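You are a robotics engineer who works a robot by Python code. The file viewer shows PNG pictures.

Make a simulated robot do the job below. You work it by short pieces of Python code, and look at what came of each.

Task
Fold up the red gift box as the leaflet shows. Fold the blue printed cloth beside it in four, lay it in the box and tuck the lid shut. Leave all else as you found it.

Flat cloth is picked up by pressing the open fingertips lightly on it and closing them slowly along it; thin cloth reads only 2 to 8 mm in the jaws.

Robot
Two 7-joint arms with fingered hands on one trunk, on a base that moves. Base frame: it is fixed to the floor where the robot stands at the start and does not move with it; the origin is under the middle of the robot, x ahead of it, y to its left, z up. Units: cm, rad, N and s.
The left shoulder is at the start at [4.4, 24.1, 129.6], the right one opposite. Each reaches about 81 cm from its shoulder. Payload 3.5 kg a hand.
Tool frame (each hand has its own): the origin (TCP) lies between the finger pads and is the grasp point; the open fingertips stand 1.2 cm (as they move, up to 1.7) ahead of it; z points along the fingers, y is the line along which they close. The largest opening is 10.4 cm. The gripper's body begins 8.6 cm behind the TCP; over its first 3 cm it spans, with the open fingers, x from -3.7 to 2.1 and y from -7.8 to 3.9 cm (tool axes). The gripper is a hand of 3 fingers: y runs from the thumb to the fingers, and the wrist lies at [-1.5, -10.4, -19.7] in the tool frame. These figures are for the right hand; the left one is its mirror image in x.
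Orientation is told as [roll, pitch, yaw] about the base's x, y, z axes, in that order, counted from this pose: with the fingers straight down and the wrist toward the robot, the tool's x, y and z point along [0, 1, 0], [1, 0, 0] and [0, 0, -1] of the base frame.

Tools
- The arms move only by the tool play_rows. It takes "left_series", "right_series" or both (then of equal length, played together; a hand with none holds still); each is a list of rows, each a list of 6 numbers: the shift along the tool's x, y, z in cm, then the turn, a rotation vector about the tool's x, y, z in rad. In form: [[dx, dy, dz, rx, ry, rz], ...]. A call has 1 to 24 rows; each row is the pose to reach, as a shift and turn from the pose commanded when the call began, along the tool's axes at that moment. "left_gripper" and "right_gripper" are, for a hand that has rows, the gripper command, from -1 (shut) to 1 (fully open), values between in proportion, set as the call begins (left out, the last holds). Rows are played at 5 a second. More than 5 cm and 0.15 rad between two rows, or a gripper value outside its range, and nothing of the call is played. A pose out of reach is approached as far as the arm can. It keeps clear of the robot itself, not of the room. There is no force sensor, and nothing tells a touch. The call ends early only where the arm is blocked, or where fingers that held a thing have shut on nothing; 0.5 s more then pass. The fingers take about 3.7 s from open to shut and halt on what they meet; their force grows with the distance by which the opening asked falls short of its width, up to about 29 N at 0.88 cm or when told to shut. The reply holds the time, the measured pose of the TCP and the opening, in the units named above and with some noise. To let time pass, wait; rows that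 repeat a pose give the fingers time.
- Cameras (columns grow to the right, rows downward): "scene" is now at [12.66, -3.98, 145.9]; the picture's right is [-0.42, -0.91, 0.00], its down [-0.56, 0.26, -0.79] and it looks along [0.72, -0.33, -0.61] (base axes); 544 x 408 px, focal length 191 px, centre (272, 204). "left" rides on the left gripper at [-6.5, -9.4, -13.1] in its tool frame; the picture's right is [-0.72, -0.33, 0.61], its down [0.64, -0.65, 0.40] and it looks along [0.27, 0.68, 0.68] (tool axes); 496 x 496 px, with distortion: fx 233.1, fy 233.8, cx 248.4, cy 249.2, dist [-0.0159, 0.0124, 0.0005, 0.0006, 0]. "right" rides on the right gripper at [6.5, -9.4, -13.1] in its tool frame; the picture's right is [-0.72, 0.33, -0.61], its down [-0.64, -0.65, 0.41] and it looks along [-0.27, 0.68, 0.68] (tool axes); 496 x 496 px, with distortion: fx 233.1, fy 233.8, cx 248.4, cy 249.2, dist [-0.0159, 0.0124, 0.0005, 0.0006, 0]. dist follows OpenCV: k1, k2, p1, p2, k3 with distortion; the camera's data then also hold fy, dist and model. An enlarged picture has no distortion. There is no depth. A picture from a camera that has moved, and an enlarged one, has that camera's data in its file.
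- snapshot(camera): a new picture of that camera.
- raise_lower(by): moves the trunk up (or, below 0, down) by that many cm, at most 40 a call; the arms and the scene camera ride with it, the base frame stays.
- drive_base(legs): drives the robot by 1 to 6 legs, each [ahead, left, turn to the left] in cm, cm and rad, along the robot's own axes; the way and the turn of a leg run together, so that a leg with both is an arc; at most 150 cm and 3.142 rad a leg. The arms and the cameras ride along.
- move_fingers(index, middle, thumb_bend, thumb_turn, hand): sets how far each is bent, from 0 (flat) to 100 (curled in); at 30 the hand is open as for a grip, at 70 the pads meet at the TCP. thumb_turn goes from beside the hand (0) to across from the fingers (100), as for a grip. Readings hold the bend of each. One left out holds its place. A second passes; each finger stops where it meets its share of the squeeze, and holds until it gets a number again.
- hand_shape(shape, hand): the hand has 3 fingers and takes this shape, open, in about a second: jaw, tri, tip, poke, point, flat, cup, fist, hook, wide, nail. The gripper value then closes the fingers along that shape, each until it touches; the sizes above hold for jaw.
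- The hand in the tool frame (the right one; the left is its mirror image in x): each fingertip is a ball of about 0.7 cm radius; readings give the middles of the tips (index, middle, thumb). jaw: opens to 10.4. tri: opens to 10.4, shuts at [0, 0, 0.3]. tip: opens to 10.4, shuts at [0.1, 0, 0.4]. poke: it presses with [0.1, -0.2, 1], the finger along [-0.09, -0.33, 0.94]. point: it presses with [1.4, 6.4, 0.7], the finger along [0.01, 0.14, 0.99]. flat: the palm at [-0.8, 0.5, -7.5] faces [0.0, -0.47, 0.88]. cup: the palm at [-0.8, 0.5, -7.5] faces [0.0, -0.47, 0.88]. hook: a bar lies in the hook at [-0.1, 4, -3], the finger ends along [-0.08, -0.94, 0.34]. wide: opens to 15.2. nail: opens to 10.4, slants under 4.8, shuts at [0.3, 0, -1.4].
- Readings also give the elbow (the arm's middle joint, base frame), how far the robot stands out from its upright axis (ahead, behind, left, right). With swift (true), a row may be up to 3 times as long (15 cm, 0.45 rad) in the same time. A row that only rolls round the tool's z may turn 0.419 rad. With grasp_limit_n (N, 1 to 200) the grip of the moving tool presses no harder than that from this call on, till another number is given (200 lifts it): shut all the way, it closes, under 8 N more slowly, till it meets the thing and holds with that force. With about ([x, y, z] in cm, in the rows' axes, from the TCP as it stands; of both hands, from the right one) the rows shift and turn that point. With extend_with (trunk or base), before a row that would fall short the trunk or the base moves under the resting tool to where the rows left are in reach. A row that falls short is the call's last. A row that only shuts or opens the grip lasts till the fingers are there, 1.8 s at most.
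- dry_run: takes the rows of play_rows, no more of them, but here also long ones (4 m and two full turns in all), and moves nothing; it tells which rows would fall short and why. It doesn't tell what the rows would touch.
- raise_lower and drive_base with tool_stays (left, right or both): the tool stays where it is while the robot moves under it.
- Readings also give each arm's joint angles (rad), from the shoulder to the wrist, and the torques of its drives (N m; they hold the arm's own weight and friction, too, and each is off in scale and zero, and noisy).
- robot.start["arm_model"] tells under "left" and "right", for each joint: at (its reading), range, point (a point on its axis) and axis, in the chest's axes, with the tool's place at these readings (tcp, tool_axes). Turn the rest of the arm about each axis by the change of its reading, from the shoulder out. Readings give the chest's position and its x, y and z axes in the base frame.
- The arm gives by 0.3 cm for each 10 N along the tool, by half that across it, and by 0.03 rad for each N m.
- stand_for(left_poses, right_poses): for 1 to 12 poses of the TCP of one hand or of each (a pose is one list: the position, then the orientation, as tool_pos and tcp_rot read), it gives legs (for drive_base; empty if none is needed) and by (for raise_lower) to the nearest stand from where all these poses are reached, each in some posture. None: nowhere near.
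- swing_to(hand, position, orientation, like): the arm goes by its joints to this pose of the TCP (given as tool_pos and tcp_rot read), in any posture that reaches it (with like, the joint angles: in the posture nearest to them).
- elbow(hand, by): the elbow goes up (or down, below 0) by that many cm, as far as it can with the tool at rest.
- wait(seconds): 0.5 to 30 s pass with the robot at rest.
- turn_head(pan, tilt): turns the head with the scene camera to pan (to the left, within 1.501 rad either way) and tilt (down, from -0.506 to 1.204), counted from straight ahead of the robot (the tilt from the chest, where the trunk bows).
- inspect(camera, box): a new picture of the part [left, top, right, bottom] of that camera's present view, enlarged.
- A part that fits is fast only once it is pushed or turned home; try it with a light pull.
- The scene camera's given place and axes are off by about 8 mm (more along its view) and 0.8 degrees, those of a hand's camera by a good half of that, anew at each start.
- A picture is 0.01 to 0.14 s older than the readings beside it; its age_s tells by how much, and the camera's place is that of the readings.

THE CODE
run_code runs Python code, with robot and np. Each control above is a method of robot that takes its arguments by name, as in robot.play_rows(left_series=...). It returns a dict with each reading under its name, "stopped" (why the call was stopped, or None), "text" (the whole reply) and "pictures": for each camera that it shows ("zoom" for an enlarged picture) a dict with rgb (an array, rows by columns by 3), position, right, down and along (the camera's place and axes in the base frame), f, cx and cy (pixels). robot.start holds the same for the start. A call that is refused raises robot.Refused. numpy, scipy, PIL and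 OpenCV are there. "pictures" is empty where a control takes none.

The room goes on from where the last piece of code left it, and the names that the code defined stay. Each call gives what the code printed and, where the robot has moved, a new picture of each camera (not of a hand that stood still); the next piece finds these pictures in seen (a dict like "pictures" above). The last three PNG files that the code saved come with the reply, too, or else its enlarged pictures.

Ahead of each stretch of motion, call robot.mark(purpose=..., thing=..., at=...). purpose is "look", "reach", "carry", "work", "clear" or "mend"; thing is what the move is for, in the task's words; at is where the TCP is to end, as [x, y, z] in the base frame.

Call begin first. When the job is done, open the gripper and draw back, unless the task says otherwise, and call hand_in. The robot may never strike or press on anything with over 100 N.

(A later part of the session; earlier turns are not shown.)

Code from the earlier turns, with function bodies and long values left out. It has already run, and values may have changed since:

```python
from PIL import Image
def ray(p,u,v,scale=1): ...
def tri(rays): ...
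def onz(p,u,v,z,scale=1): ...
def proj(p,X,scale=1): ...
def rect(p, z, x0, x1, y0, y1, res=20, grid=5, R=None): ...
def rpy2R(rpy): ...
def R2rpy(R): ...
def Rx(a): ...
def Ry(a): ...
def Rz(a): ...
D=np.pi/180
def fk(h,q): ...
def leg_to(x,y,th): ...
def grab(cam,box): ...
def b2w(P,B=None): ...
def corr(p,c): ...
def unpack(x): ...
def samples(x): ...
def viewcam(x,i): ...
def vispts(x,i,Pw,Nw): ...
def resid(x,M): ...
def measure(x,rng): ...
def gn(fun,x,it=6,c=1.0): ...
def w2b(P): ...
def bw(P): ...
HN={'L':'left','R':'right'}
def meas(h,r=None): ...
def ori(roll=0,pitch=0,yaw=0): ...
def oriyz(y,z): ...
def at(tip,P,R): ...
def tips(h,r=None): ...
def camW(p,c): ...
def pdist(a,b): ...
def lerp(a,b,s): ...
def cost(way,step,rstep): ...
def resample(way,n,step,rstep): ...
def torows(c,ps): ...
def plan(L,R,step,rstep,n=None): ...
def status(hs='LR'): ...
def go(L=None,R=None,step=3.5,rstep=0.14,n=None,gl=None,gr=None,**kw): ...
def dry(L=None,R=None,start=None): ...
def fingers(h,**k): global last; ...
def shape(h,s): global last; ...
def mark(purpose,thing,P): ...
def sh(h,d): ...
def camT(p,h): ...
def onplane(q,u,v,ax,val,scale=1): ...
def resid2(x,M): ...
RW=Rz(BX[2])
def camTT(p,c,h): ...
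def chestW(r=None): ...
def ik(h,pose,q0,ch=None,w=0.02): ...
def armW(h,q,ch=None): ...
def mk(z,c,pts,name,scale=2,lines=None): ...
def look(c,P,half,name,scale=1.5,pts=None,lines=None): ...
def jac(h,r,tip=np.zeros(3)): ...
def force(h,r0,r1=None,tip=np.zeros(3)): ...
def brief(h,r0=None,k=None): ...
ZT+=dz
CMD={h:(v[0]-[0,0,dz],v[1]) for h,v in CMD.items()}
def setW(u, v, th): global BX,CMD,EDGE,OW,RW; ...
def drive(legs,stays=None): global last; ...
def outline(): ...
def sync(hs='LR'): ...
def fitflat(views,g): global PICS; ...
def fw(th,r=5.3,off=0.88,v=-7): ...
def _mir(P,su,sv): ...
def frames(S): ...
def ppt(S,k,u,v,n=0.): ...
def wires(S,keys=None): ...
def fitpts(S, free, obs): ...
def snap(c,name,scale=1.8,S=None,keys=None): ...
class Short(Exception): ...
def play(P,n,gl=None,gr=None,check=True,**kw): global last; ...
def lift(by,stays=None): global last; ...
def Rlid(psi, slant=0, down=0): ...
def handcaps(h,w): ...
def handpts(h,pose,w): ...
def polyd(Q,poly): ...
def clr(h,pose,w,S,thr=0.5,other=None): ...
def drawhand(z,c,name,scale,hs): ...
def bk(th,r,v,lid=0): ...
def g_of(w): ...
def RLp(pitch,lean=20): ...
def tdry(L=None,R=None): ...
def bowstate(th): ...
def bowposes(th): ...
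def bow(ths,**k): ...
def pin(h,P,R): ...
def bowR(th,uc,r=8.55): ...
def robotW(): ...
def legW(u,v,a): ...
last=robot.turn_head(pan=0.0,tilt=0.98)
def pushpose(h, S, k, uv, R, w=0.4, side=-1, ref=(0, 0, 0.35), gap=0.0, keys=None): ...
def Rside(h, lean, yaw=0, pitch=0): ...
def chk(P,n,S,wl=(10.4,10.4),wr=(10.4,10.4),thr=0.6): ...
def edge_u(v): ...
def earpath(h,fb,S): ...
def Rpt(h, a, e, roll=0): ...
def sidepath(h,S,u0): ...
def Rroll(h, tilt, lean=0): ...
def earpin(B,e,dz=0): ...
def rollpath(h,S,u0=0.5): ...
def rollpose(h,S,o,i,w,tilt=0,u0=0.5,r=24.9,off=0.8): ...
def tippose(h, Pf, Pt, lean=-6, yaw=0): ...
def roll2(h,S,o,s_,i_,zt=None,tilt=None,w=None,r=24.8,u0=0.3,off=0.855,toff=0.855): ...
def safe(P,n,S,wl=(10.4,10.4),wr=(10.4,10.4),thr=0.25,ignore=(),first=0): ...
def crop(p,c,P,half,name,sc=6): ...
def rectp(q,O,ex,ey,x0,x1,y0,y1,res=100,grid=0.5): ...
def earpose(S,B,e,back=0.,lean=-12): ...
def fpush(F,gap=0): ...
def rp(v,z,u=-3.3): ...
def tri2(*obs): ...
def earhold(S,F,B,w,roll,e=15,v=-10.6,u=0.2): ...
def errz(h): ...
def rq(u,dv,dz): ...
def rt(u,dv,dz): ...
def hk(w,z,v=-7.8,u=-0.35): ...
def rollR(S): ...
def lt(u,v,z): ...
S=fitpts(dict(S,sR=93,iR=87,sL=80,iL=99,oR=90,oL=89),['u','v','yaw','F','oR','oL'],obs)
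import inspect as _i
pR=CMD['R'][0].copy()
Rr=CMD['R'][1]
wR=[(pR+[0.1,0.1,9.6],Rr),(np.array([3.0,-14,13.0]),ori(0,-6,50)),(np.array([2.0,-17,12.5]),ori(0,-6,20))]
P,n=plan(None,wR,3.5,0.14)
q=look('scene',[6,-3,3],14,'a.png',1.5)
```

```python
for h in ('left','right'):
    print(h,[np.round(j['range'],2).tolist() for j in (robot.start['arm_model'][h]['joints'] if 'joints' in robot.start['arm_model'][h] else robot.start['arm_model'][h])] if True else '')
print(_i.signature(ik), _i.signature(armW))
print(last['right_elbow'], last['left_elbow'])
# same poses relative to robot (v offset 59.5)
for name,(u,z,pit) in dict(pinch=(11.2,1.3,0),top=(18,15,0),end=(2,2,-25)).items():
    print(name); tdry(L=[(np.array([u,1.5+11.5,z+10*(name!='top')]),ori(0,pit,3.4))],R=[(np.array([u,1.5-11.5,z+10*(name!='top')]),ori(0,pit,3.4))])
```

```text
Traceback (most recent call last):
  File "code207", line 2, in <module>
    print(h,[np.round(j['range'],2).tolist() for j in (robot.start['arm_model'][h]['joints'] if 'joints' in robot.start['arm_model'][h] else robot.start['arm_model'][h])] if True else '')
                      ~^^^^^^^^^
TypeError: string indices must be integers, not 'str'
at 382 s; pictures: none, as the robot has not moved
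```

```python
am=robot.start['arm_model'];print(am['right'].keys())
print(am['right'].get('range'), am['left'].get('range'))
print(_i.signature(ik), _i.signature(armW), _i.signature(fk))
print(last['right_elbow'], last['left_elbow'])
for name,(u,z,pit) in dict(pinch=(11.2,1.3,0),top=(18,15,0),end=(2,2,-25)).items():
    print(name); tdry(L=[(np.array([u,1.5+11.5,z]),ori(0,pit,3.4))],R=[(np.array([u,1.5-11.5,z]),ori(0,pit,3.4))])
```

```text
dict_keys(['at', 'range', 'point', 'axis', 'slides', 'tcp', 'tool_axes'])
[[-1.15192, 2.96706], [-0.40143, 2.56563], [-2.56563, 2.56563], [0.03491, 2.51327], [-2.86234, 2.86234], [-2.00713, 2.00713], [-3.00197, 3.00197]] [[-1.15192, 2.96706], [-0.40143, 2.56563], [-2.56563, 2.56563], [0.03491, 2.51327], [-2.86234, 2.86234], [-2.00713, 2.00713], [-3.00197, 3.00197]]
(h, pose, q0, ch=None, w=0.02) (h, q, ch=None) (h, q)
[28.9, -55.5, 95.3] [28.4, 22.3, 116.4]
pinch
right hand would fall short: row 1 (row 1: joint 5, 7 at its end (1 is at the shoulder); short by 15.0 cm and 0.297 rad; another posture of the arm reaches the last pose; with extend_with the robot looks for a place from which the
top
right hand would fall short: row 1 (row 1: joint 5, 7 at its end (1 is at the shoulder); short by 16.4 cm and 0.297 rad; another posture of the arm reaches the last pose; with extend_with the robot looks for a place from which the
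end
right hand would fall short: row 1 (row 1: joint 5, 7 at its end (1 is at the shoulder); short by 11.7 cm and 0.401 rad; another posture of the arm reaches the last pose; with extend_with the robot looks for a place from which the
at 382 s; pictures: scene
```

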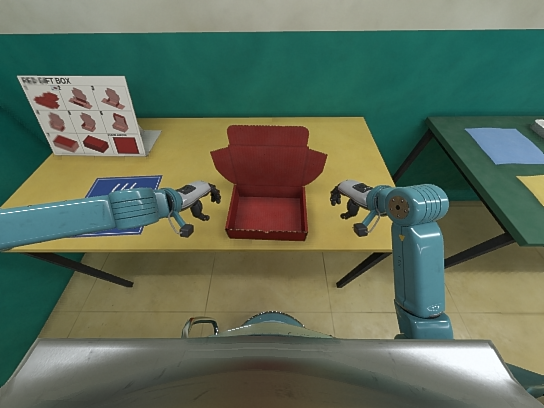

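```python
qR=np.array(last['right_joint angles']);qL=np.array(last['left_joint angles'])
print(armW('R',qR))
tg=(np.array([6.0,1.5-14,13.0]),ori(0,-4,3.4))
r_=ik('R',tg,qL);print(r_)
```

```text
[[-35.926 -15.474  45.065]
 [-35.808 -22.173  45.065]
 [-35.541 -23.429  36.108]
 [-32.059 -26.212  15.268]
 [-23.433 -25.252  18.796]
 [ -9.087 -22.777  30.894]
 [ -5.59  -21.478  26.848]]
(array([ 1.205,  0.786, -1.513,  2.109,  0.452, -1.336,  1.395]), np.float64(2.0850213635133278e-05), np.float64(0.4040021896590038))
at 382 s; pictures: none, as the robot has not moved
```

```python
def fkW(h,q):
    r=fk(HN[h] if False else h,q);return r
try:
    print(fk('R',qR))
except Exception as e:
    print(e);print(fk('right',qR))
print(chestW())
```

```text
'R'
(array([ 42.727, -19.58 , -29.115]), array([[-0.325,  0.928,  0.183],
       [ 0.945,  0.324,  0.037],
       [-0.025,  0.185, -0.982]]), array([[  2.   , -17.35 ,   0.   ],
       [  2.   , -24.05 ,   0.   ],
       [  3.075, -25.311,  -8.896],
       [  8.426, -28.156, -29.327],
       [ 16.703, -27.347, -25.012],
       [ 29.907, -25.125, -11.631],
       [ 33.786, -23.888, -15.333]]))
(array([-38.222,   1.838,  45.251]), array([[ 0.996, -0.018,  0.093],
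       [ 0.018,  1.   ,  0.002],
       [-0.093,  0.   ,  0.996]]))
at 382 s; pictures: none, as the robot has not moved
```

```python
def fkW(h,q):
    p,R,_=fk(HN[h],q);c,Rc=chestW();return c+Rc@p,Rc@R
for tg in [(np.array([6.0,1.5-14,13.0]),ori(0,-4,3.4)),(np.array([2.0,-19,14.0]),ori(0,-6,5))]:
    q1=ik('R',tg,qL)[0]
    for s in np.linspace(0,1,9):
        p,R=fkW('R',qR+(q1-qR)*s);print(round(s,2),p.round(1),R[:,2].round(2))
    print()
```

```text
0.0 [  2.  -17.   12.3] [ 0.09  0.04 -1.  ]
0.12 [ 4.5 -4.3 21.9] [ 0.38  0.37 -0.85]
0.25 [ 1.1  4.4 31.7] [ 0.4   0.71 -0.58]
0.38 [-2.5  8.  39.6] [ 0.29  0.91 -0.31]
0.5 [-2.2  8.5 43.8] [ 0.26  0.96 -0.13]
0.62 [ 2.4  7.9 42.4] [ 0.35  0.92 -0.16]
0.75 [ 7.9  5.6 34.7] [ 0.45  0.78 -0.43]
0.88 [10. -1. 23.] [ 0.39  0.47 -0.8 ]
1.0 [  6.  -12.5  13. ] [ 0.07  0.   -1.  ]

0.0 [  2.  -17.   12.3] [ 0.09  0.04 -1.  ]
0.12 [ 4.1 -5.4 21.7] [ 0.39  0.33 -0.86]
0.25 [ 0.2  2.9 30.5] [ 0.42  0.66 -0.63]
0.38 [-4.4  6.3 37.5] [ 0.31  0.87 -0.39]
0.5 [-5.1  6.5 41.4] [ 0.25  0.94 -0.23]
0.62 [-1.2  5.  40.7] [ 0.34  0.91 -0.24]
0.75 [ 4.2  1.1 34.2] [ 0.46  0.76 -0.47]
0.88 [ 6.5 -7.  23.6] [ 0.42  0.44 -0.8 ]
1.0 [  2. -19.  14.] [ 0.1   0.01 -0.99]
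at 382 s; pictures: none, as the robot has not moved
```

```python
mark('reach','blue printed cloth',[3.3,42.5,12.4])
lg=legW(-40.5,60.0,1.0*D);print(lg)
drive([lg]);sync()
print(robotW());status()
q=look('scene',[11,61,0],19,'a.png',1.5)
```

```text
[2.2863341812497993, 58.47986178143686, -0.00016777118561434393]
moved [ 1.24 58.49  0.  ] -0.0 None
(np.float64(-40.39282163299407), np.float64(60.446931003291), np.float64(0.01752178444987987))
L p [ 3.24 78.6  11.56] rpy [ -3.  -8. -19.] err [0. 0. 0.] [0. 0. 0.] w 4.3 [53.0, 54.0, 53.0, 100.0] 
   tips [[5.7, 77.06, 11.53], [6.27, 78.68, 11.46], [0.54, 79.55, 10.82]] q [1.14, 1.05, -1.57, 2.21, 0.38, -0.89, 1.2]
R p [ 3.27 41.51 12.35] rpy [ 0. -6. 20.] err [0. 0. 0.] [0. 0. 0.] w 3.08 [59.0, 59.0, 58.0, 100.0] 
   tips [[5.16, 42.87, 12.18], [5.74, 41.19, 12.2], [1.14, 40.64, 11.84]] q [0.12, 0.14, -0.04, 2.25, -2.83, 1.53, 3.01]
at 386 s; pictures: scene, right, left, a.png
```

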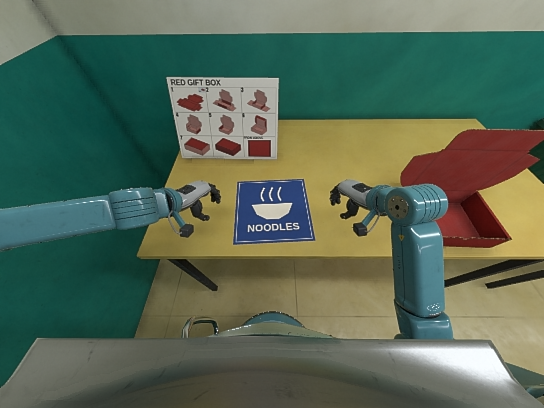

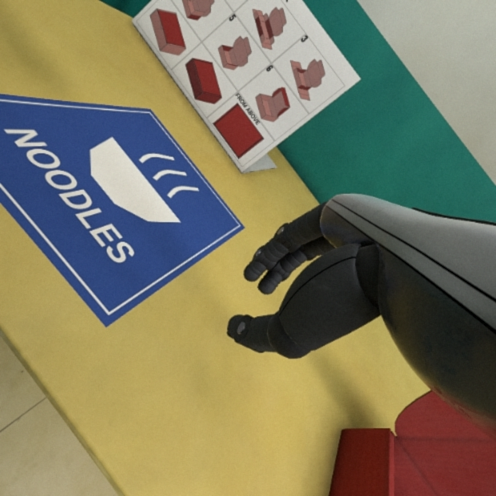

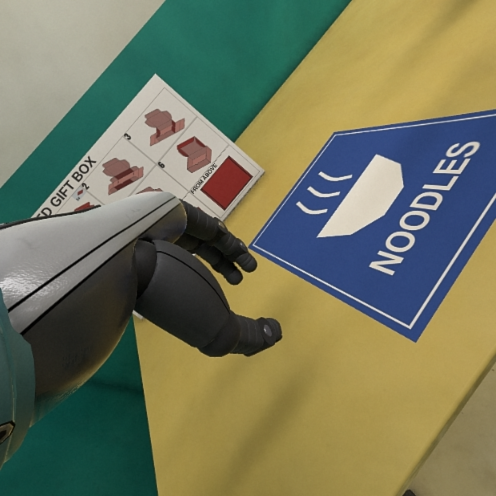

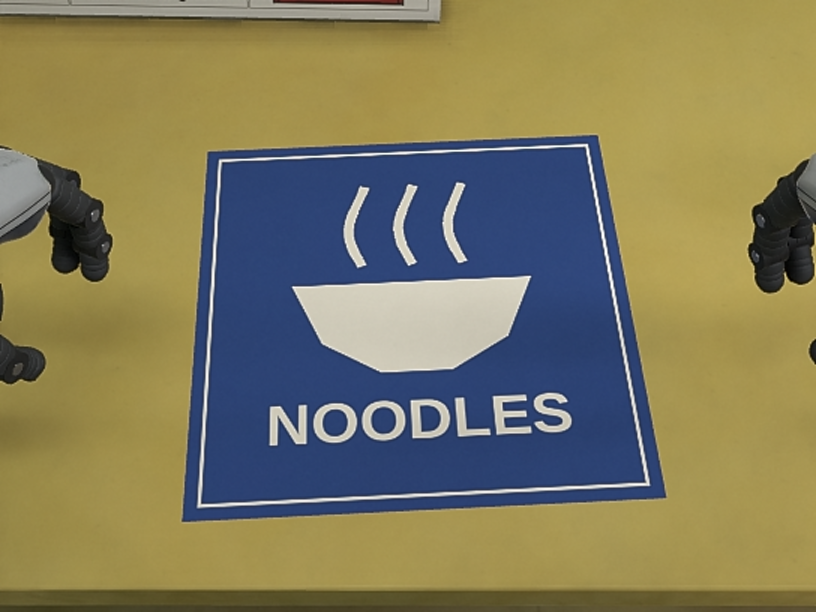

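```python
CS={k:onz(q,*px,0.1,1.5) for k,px in dict(fL=(208,152),fR=(597,135),nL=(183,521),nR=(666,497)).items()}
for k,v in CS.items(): print(k,v.round(2))
ql=snap('left','b.png',2.0);qr=snap('right','c.png',2.0)
print('R',onz(qr,2*245,2*227,0.1,2).round(2),onz(qr,2*107,2*326,0.1,2).round(2))
print('L',onz(ql,2*250,2*246,0.1,2).round(2),onz(ql,2*416,2*342,0.1,2).round(2),onz(ql,2*333,2*132,0.1,2).round(2))
print(onz(q,400,590,0,1.5))
```

```text
fL [23.57 75.28  0.1 ]
fR [25.48 48.49  0.1 ]
nL [-3.18 73.4   0.1 ]
nR [-1.32 46.61  0.1 ]
R [25.53 48.49  0.1 ] [-1.2  46.57  0.1 ]
L [23.26 74.82  0.1 ] [-3.1  73.41  0.1 ] [25.69 48.58  0.1 ]
[-6.826 61.309  0.   ]
at 386 s; pictures: b.png, c.png
```

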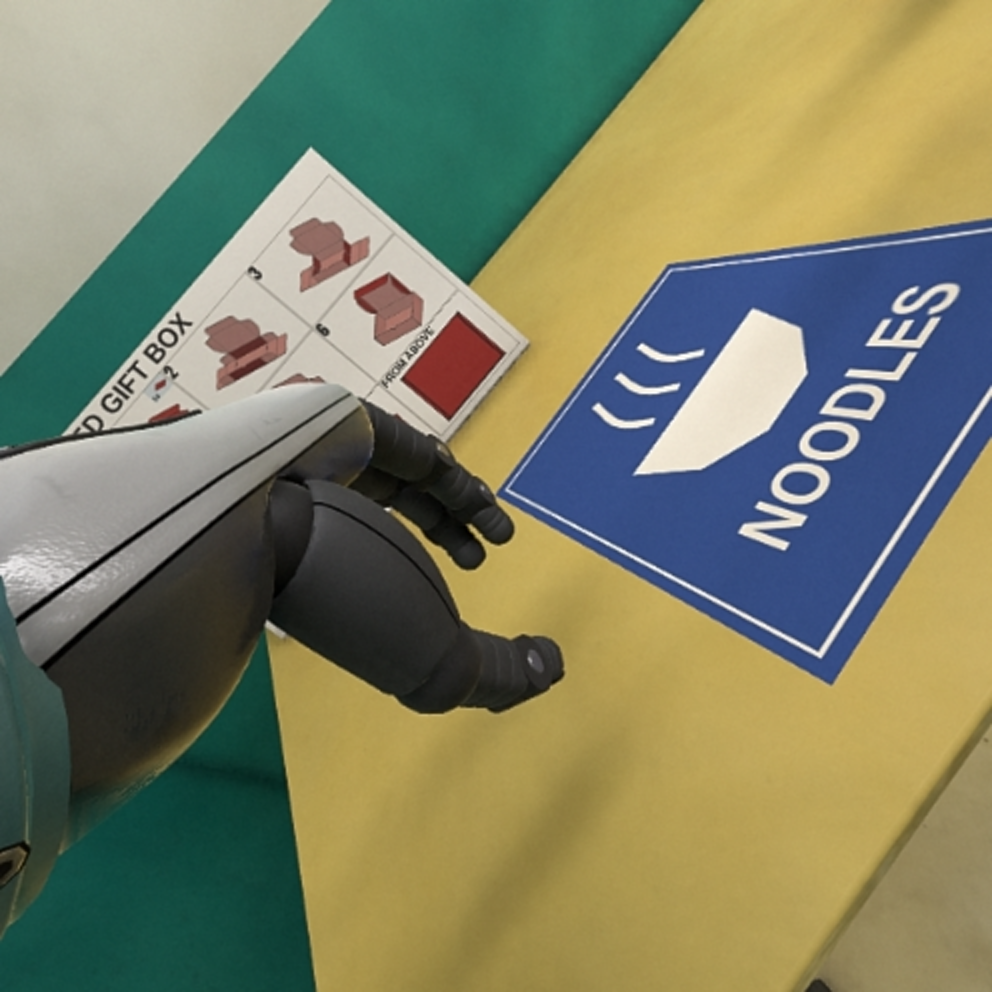

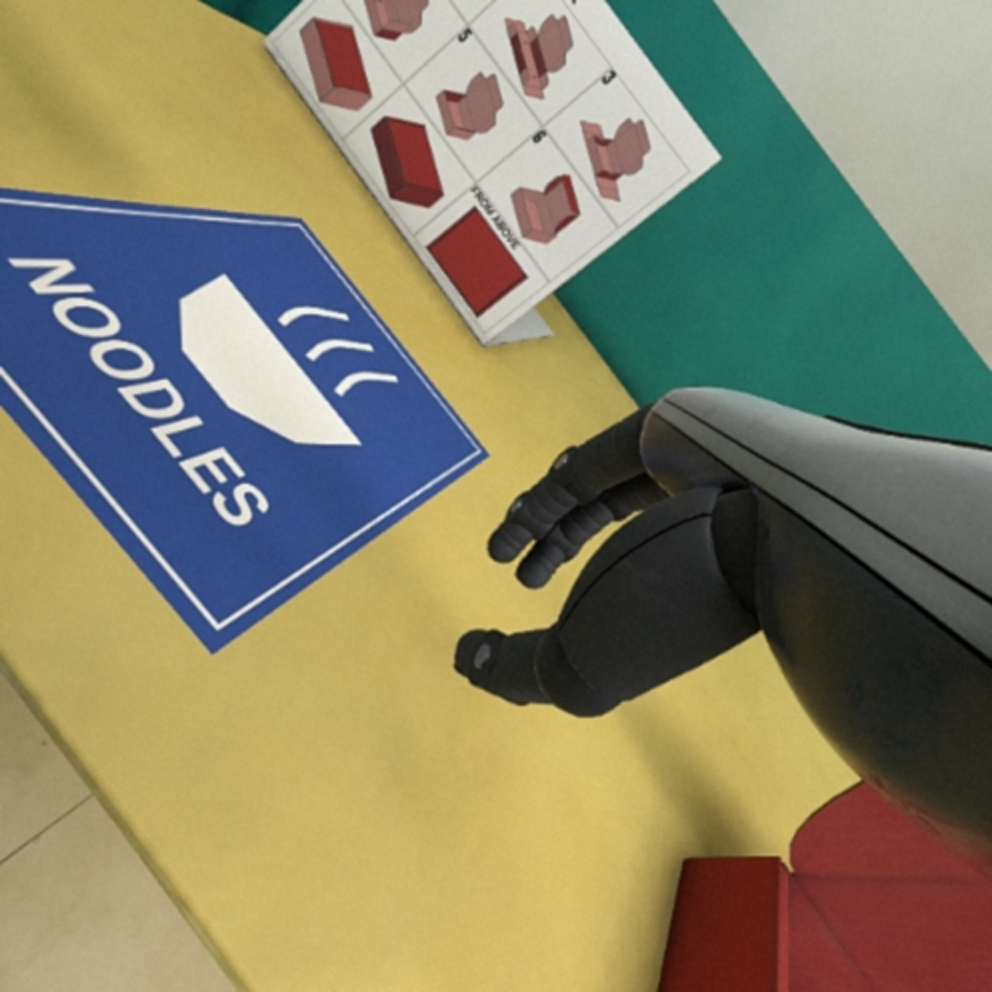

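```python
print(last['left_fingertips'],last['right_fingertips'])
cC=np.array([11.15,60.95,0]);cy=4.0;eu=Rz(cy*D)[:,0];ev=Rz(cy*D)[:,1]
pinL=cC+ev*11.1;pinR=cC-ev*11.1
tg=(pinR+[0,0,8.0],ori(0,0,cy))
q1=ik('R',tg,qL);print(q1)
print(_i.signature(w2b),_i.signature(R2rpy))
pb=w2b(tg[0]);Rb_=RW@tg[1];print(pb,RW.round(3))
# check conversion on the present pose
pm,Rm_=meas('R');print(w2b(pm),last['right_tool_pos'],R2rpy(RW@Rm_),last['right_tcp_rot'])
```

```text
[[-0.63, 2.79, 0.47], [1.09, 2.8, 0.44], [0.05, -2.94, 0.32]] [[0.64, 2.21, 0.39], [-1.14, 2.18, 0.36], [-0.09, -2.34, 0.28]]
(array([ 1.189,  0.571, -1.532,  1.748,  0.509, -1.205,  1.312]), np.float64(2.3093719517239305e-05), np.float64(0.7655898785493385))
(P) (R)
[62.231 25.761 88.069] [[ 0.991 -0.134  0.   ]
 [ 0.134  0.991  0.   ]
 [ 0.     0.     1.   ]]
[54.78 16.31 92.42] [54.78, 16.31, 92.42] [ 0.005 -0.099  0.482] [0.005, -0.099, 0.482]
at 386 s; pictures: none, as the robot has not moved
```

```python
mark('reach','blue printed cloth',tg[0])
try:
    last=robot.swing_to(hand='right',position=[float(x) for x in pb],orientation=[float(x) for x in R2rpy(Rb_)],like=[float(x) for x in q1[0]])
    print(last['stopped'],last['text'][:300])
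    CMD['R']=tg
except robot.Refused as e: print('refused',e)
status()
```

```text
None t: 390.2
left_tool_pos: [49.77, 53.07, 91.64]
left_tcp_rot: [-0.061, -0.143, -0.194]
left_gripper_width: 4.3
left_shape: jaw
left_bend: [53.0, 54.0, 53.0, 100.0]
left_fingertips: [[-0.63, 2.79, 0.47], [1.09, 2.8, 0.44], [0.05, -2.94, 0.32]]
left_joint angles: [1.138, 1.054, -1.567, 2.208, 0.379, -0.
L p [ 3.23 78.61 11.57] rpy [ -3.  -8. -19.] err [-0.01  0.01  0.01] [0. 0. 0.] w 4.3 [53.0, 54.0, 53.0, 100.0] 
   tips [[5.69, 77.08, 11.54], [6.27, 78.7, 11.47], [0.53, 79.56, 10.83]] q [1.14, 1.05, -1.57, 2.21, 0.38, -0.89, 1.2]
R p [11.9  49.85  7.99] rpy [0. 0. 4.] err [-0.03 -0.03 -0.01] [ 0.1  0.  -0.2] w 3.08 [59.0, 59.0, 58.0, 100.0] 
   tips [[14.06, 50.64, 7.6], [14.15, 48.86, 7.63], [9.67, 49.57, 7.74]] q [1.22, 0.57, -1.57, 1.75, 0.52, -1.19, 1.34]
at 390 s; pictures: scene, right
```

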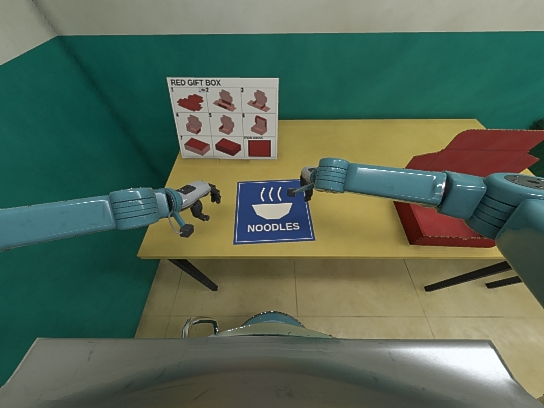

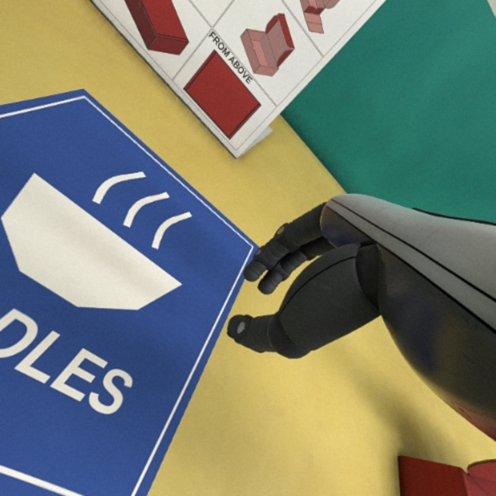

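```python
Rc_=ori(0,-1.3,cy)
sync('L')
wL=[(pinL+[-1.5,1.2,5.5],ori(-1,-3,-2)),(pinL+[0,0,1.9],Rc_)];wR=[(pinR+[0,0,1.9],Rc_)]
P,n=plan(wL,wR,2.5,0.12);print(n)
safe(P,n,S,wl=(4.3,4),wr=(3,4),thr=0.3)
mark('reach','blue printed cloth',wL[-1][0])
play(P,n,gl=g_of(4.0),gr=g_of(4.0))
status();r0=last
```

```text
6
L p [10.36 71.96  1.98] rpy [-0. -1.  4.] err [-0.02 -0.06  0.08] [-0.   0.2  0.1] w 4.04 [55.0, 55.0, 54.0, 100.0] 
   tips [[13.15, 71.57, 1.61], [12.94, 73.3, 1.65], [7.63, 71.85, 1.62]] q [1.04, 0.5, -1.54, 1.65, 0.32, -1.21, 1.45]
R p [11.89 49.91  1.93] rpy [-0. -1.  4.] err [-0.04  0.03  0.03] [-0.1 -0.   0.1] w 3.94 [55.0, 55.0, 55.0, 100.0] 
   tips [[14.6, 50.79, 1.65], [14.72, 49.05, 1.64], [9.1, 49.71, 1.59]] q [1.1, 0.52, -1.6, 1.61, 0.37, -1.08, 1.38]
at 393 s; pictures: scene, right, left
```

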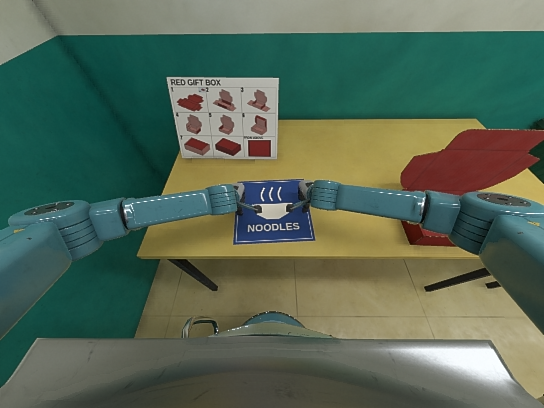

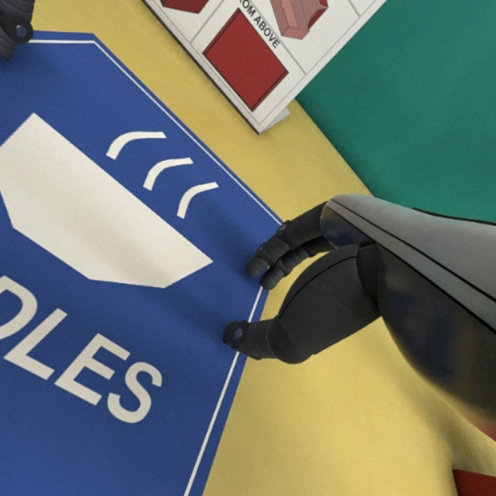

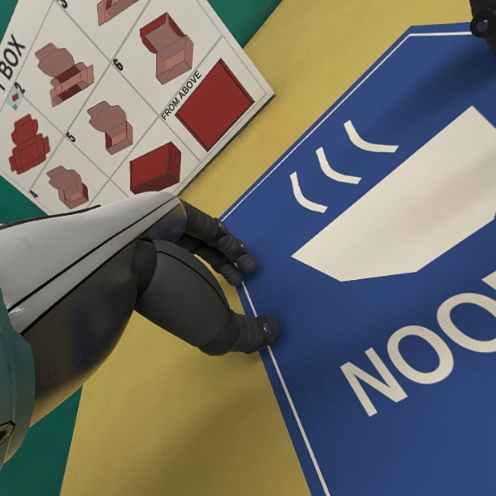

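```python
mark('reach','blue printed cloth',pinL+[0,0,0.9])
go(L=[(pinL+[0,0,0.87],Rc_)],R=[(pinR+[0,0,0.92],Rc_)],n=2)
brief('L',r0);brief('R',r0)
```

```text
L err [-0.02 -0.09  0.3 ] [-0.1  0.2  0.1] tips [[13.15, 71.54, 0.8], [12.94, 73.27, 0.84], [7.63, 71.82, 0.81]] [55.0, 55.0, 54.0, 100.0] F [-0.6  0.5  5. ]
R err [-0.02  0.08  0.25] [ 0.  -0.   0.1] tips [[14.62, 50.84, 0.89], [14.74, 49.1, 0.87], [9.12, 49.76, 0.83]] [55.0, 55.0, 55.0, 100.0] F [-0.9 -0.2  4.6]
at 393 s; pictures: scene, right, left
```

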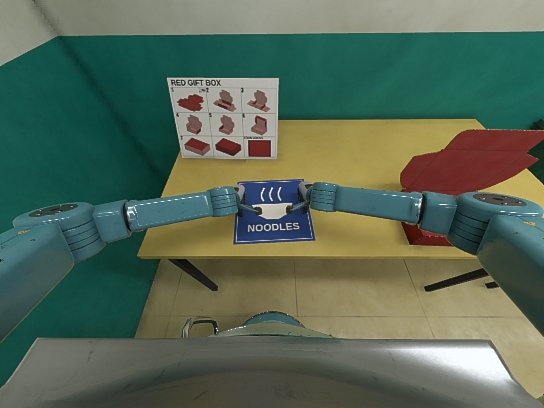

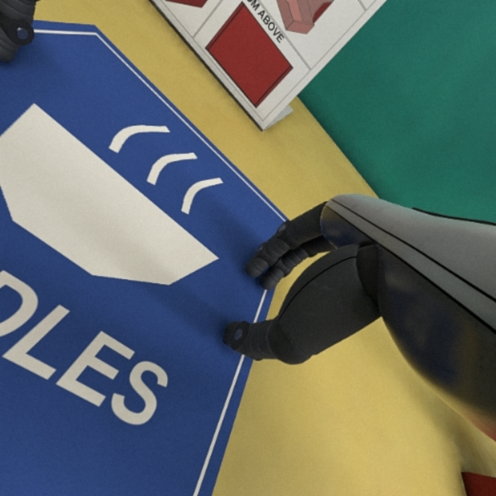

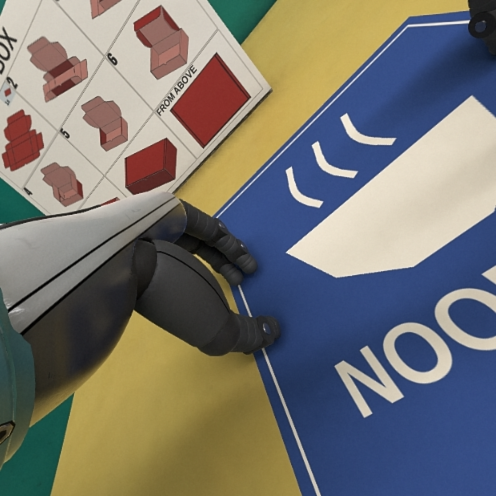

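```python
mark('work','blue printed cloth',pinL+[0,0,0.9])
last=robot.play_rows(left_series=[[0]*6]*3,right_series=[[0]*6]*3,left_gripper=-1,right_gripper=-1,grasp_limit_n=7)
print(last['stopped'],last['t'],last['left_gripper_width'],last['right_gripper_width'])
brief('L',r0);brief('R',r0)
a=look('left',pinL,5,'a.png',1.3);b=look('right',pinR,5,'b.png',1.3)
```

```text
None 396.2 0.0 0.0
L err [ 0.01 -0.16  0.33] [-0.1  0.2 -0. ] tips [[10.68, 71.25, 0.8], [10.34, 72.88, 0.82], [9.79, 71.89, 0.91]] [71.0, 72.0, 70.0, 100.0] F [-2.1 -0.3  6.9]
R err [-0.03  0.1   0.23] [ 0.  -0.1  0.2] tips [[12.11, 50.72, 0.75], [11.97, 48.89, 0.68], [11.24, 49.84, 0.82]] [70.0, 72.0, 70.0, 100.0] F [-1.9  0.   5.5]
at 396 s; pictures: scene, right, left, a.png, b.png
```

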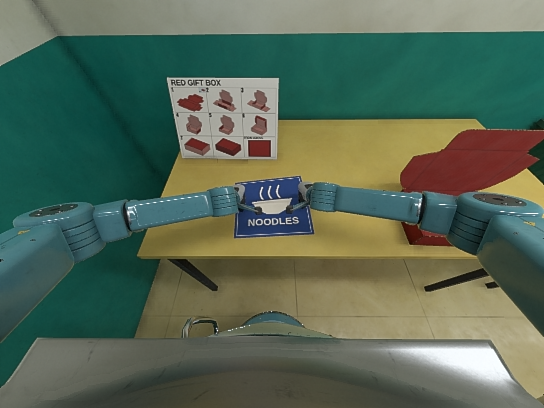

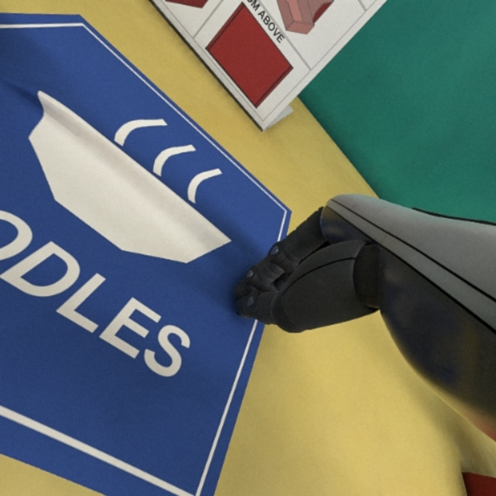

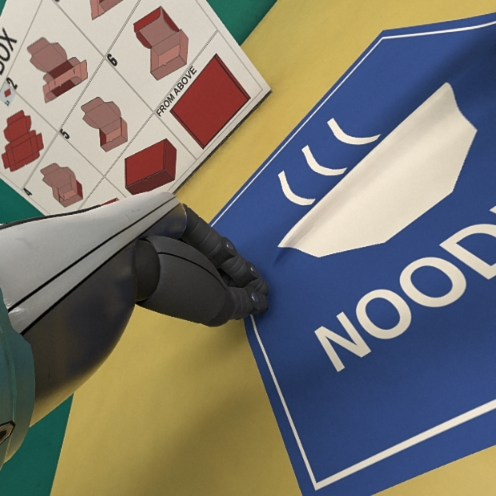

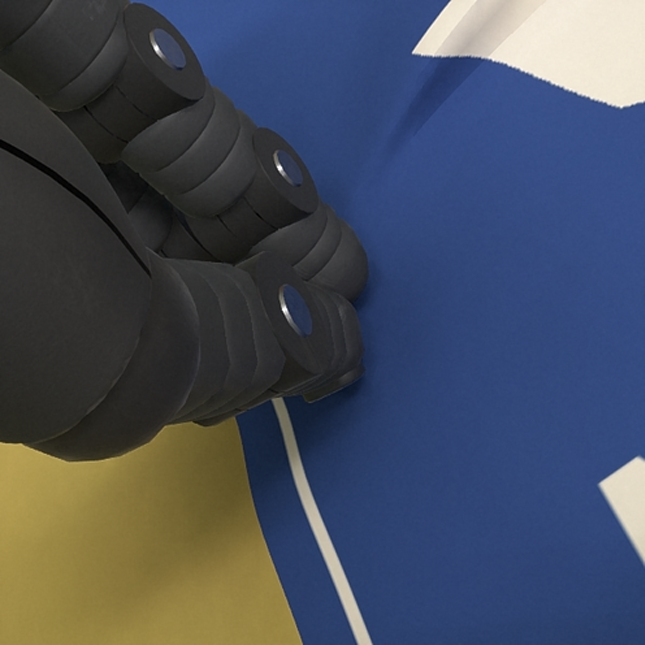

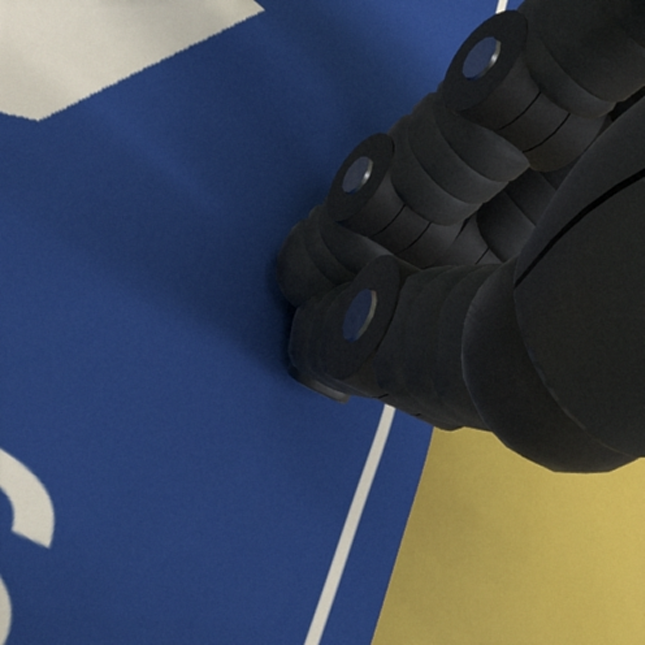

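```python
q=look('scene',[11,61,0],17,'a.png',1.5)
a=look('left',pinR+[0,3,0],9,'b.png',1.5);b=look('right',pinL+[0,-3,0],9,'c.png',1.5)
print(last['text'])
```

```text
t: 396.2
left_tool_pos: [57.76, 47.34, 81.27]
left_tcp_rot: [-0.002, -0.019, 0.204]
left_gripper_width: 0.0
left_shape: jaw
left_bend: [71.0, 72.0, 70.0, 100.0]
left_fingertips: [[-0.63, 0.25, 0.41], [1.02, 0.02, 0.38], [0.07, -0.59, 0.28]]
left_joint angles: [1.026, 0.487, -1.538, 1.616, 0.309, -1.187, 1.457]
left_joint torques: [9.66, 0.87, 2.96, 1.47, -0.23, -0.23, -0.03]
left_elbow: [31.3, 68.5, 108.6]
right_tool_pos: [62.19, 25.86, 81.22]
right_tcp_rot: [0.0, -0.024, 0.208]
right_gripper_width: 0.0
right_shape: jaw
right_bend: [70.0, 72.0, 70.0, 100.0]
right_fingertips: [[0.72, 0.26, 0.41], [-1.09, -0.02, 0.47], [-0.09, -0.67, 0.31]]
right_joint angles: [1.1, 0.513, -1.621, 1.585, 0.363, -1.051, 1.398]
right_joint torques: [10.52, 0.88, 3.76, 0.87, -0.35, -0.05, -0.03]
right_elbow: [42.9, -2.5, 110.3]
left joints allow a turn about the tool's z of: [0.873, -1.745]
right joints allow a turn about the tool's z of: [1.745, -0.698]
trunk travel left (down, up): [-34.7, 40.7]
robot x, y, heading: [8.97, 29.26, 0.152]
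stands out: [56.0, 24.0, 42.0, 43.0]
chest position: [12.26, 29.56, 125.37]
chest axes: [[0.9843, 0.1506, -0.0916], [-0.1512, 0.9885, 0.0], [0.0905, 0.0138, 0.9958]]
head pan, tilt: [-0.002, 0.979]
at 396 s; pictures: a.png, b.png, c.png
```

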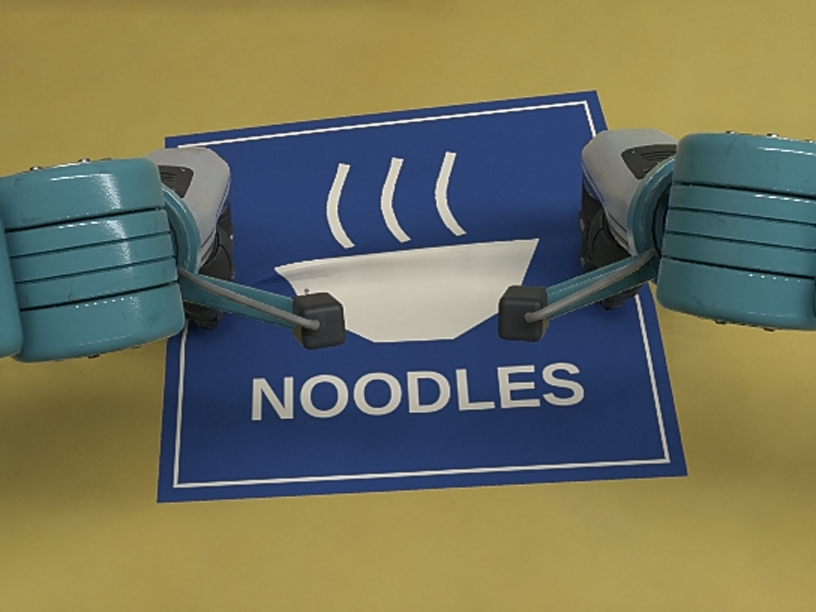

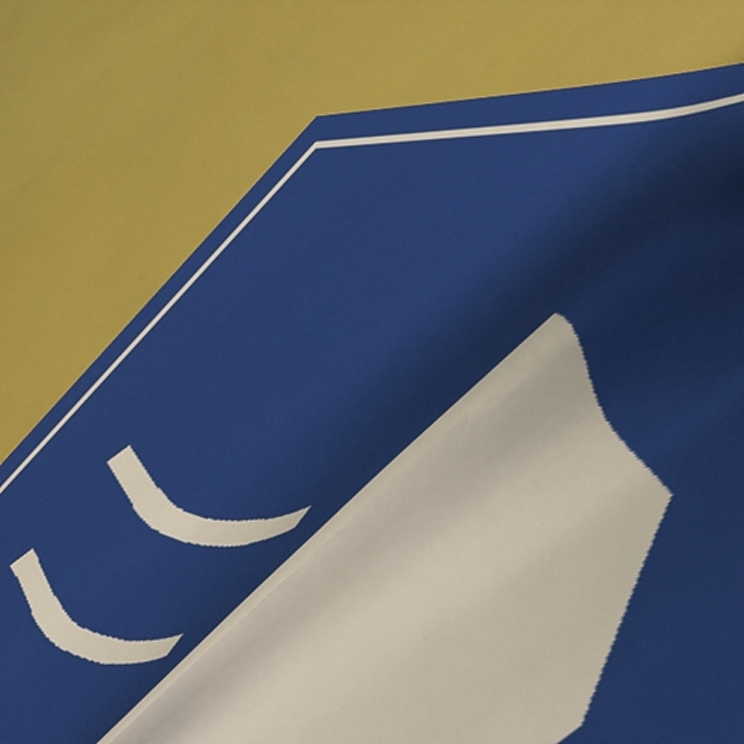

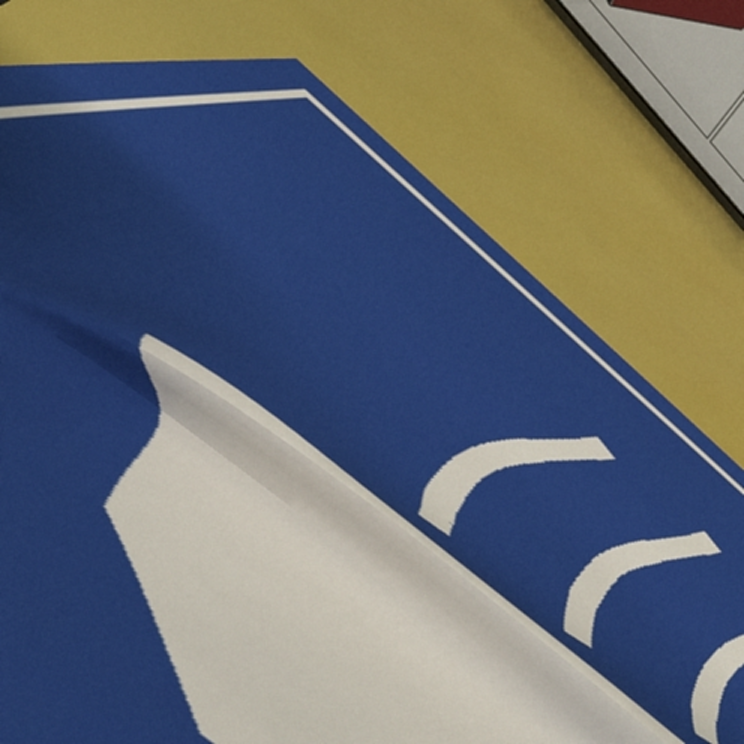

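```python
mark('work','blue printed cloth',pinL+[0.8,0,4])
try:
    go(L=[(pinL+eu*0.8+[0,0,4.0],Rc_)],R=[(pinR+eu*0.8+[0,0,4.0],Rc_)],n=3)
except Short as e: print(e)
print(last['stopped'],last['t'],last['left_gripper_width'],last['right_gripper_width'])
brief('L',r0);brief('R',r0)
a=look('left',pinL+[0,0,3],6,'a.png',1.3);b=look('right',pinR+[0,0,3],6,'b.png',1.3)
```

```text
None 397.3 0.0 0.0
L err [ 0.01 -0.1   0.06] [-0.   0.2  0.1] tips [[11.57, 71.42, 3.66], [11.4, 73.12, 3.7], [10.6, 72.01, 3.77]] [69.0, 71.0, 70.0, 100.0] F [-0.1  0.   0.2]
R err [-0.04  0.    0.06] [-0.1 -0.   0.1] tips [[13.02, 50.52, 3.68], [13.14, 48.9, 3.78], [12.24, 49.74, 3.69]] [70.0, 71.0, 70.0, 100.0] F [-1.1 -0.5  1.1]
at 398 s; pictures: scene, right, left, a.png, b.png
```

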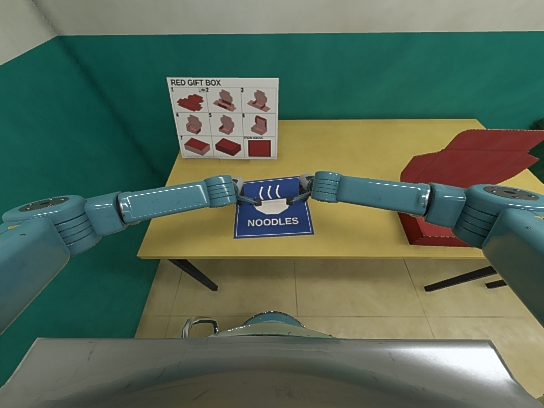

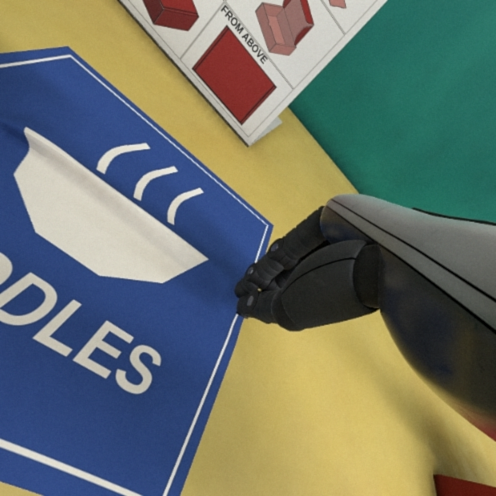

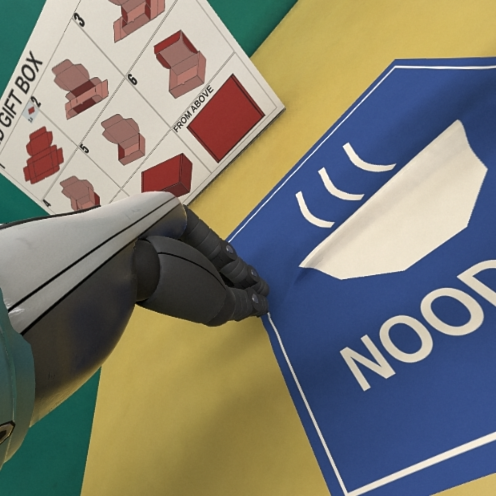

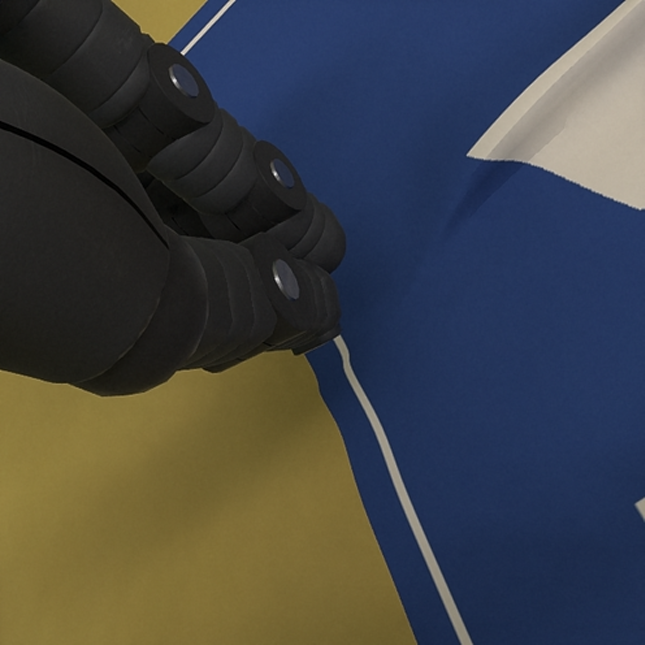

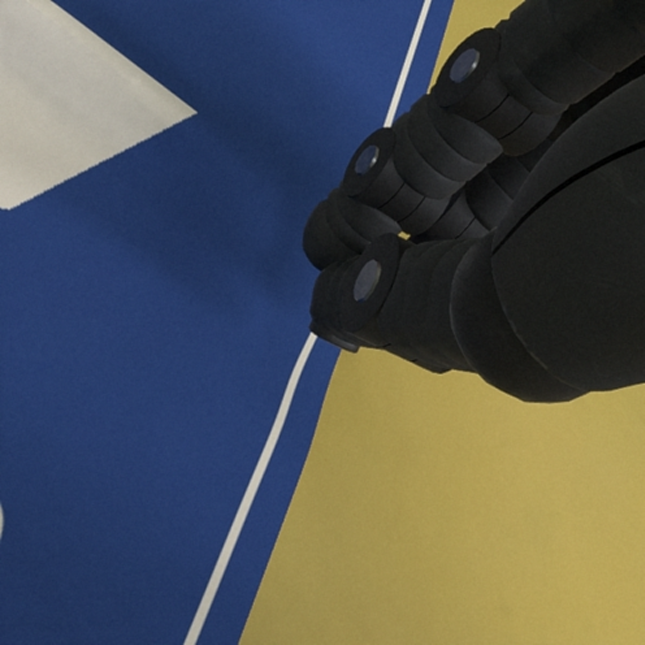

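```python
q=look('scene',[11,61,0],17,'a.png',1.5)
ql=snap('left','b.png',2.0);qr=snap('right','c.png',2.0)
imgs=[rect(x,0.12,-4,28,44,78,res=24,grid=0) for x in (ql,qr)]
Image.fromarray(np.hstack(imgs)).save('b.png')
Image.fromarray(rect(q,0.12,-4,28,44,78,res=28,grid=5)).save('c.png')
```

```text
at 402 s; pictures: a.png, b.png, c.png
```

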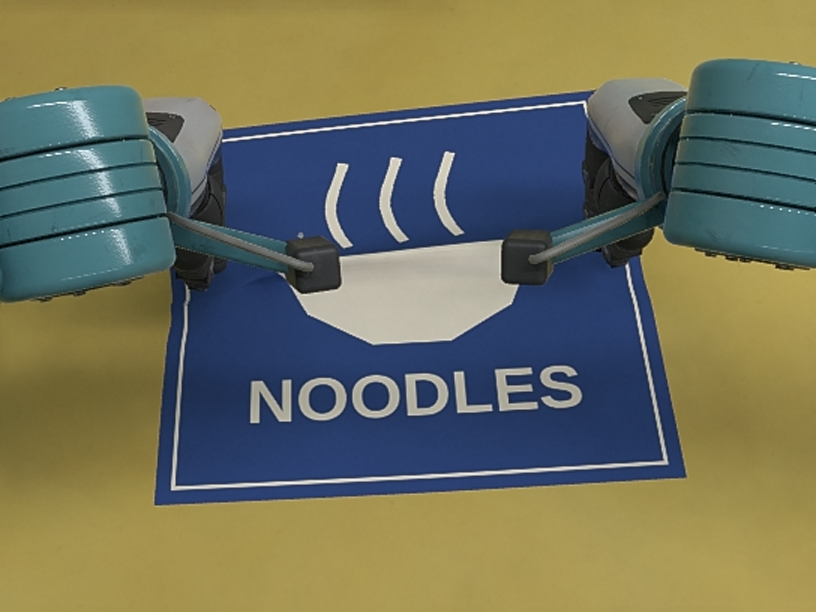

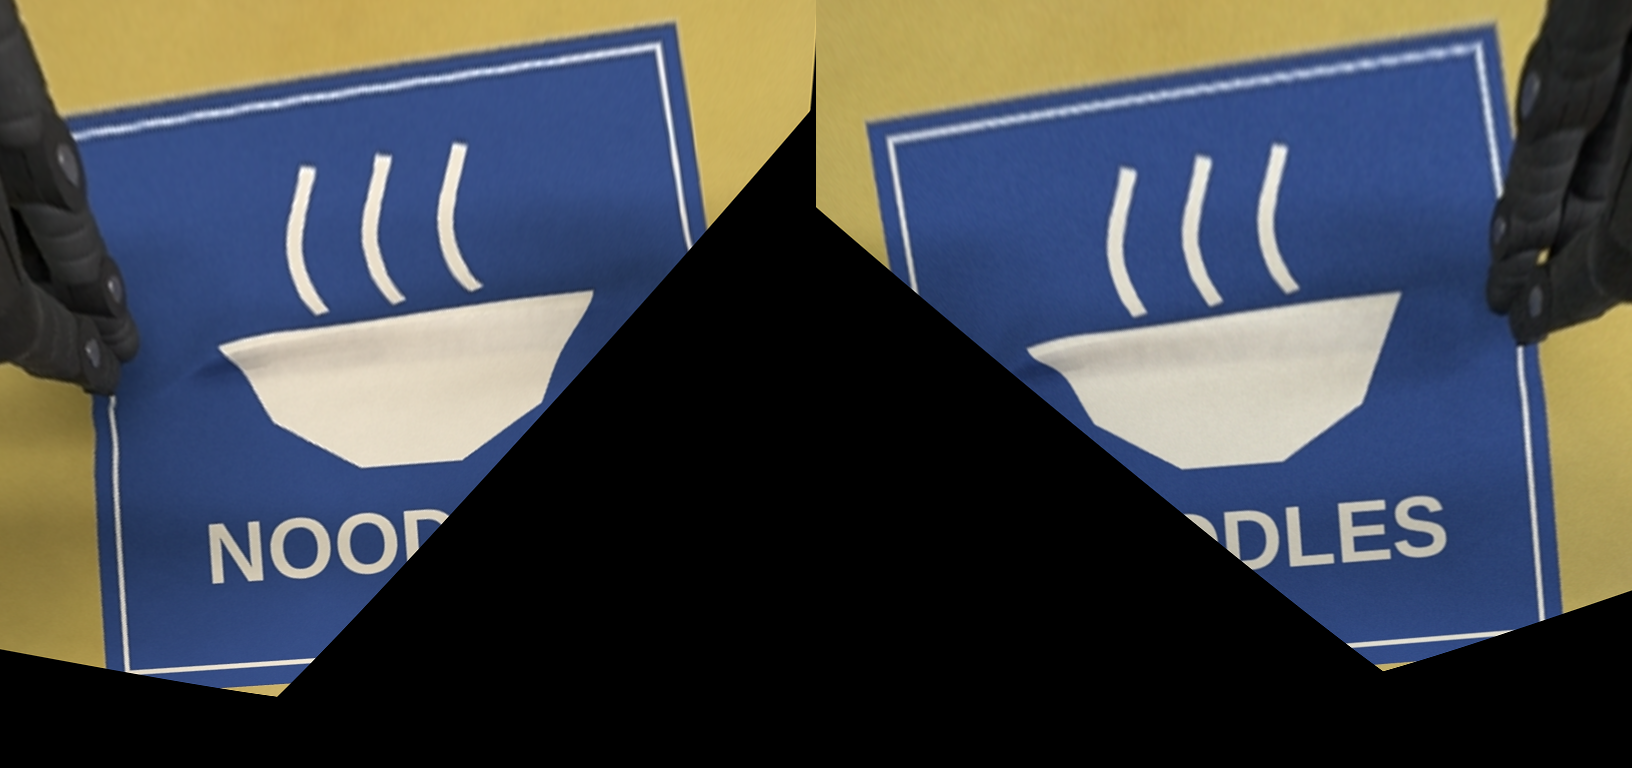

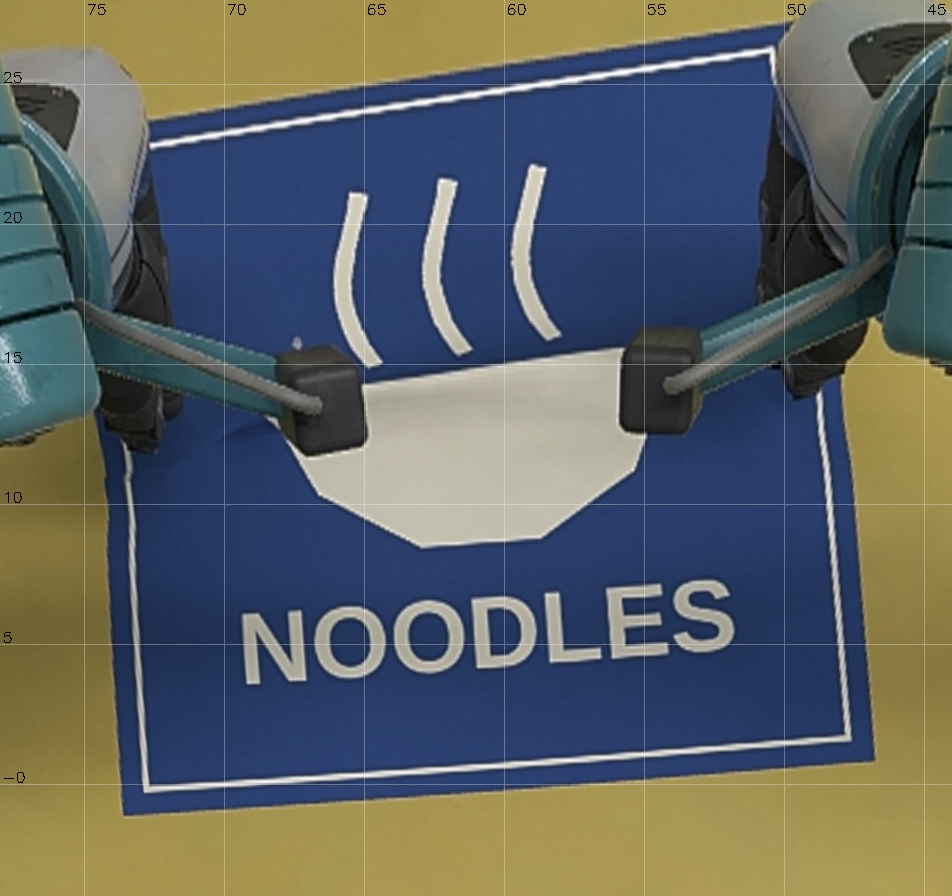

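```python
mark('mend','blue printed cloth',pinL+eu*0.8+[0,0,4])
TLOG=[]
for w in (6.0,8.0):
    last=robot.play_rows(left_series=[[0]*6],right_series=[[0]*6],left_gripper=g_of(w),right_gripper=g_of(w),grasp_limit_n=30) if w==8.0 else last
print(last['t'],last['left_gripper_width'],last['right_gripper_width'],last['left_fingertips'],last['right_fingertips'])
a=look('left',pinL+[2,1,0],7,'a.png',1.5);b=look('right',pinR+[2,-1,0],7,'b.png',1.5)
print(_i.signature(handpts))
```

```text
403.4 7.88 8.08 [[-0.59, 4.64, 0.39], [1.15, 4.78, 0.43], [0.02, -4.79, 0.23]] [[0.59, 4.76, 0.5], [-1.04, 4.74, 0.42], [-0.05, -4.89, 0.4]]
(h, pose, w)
at 403 s; pictures: scene, right, left, a.png, b.png
```

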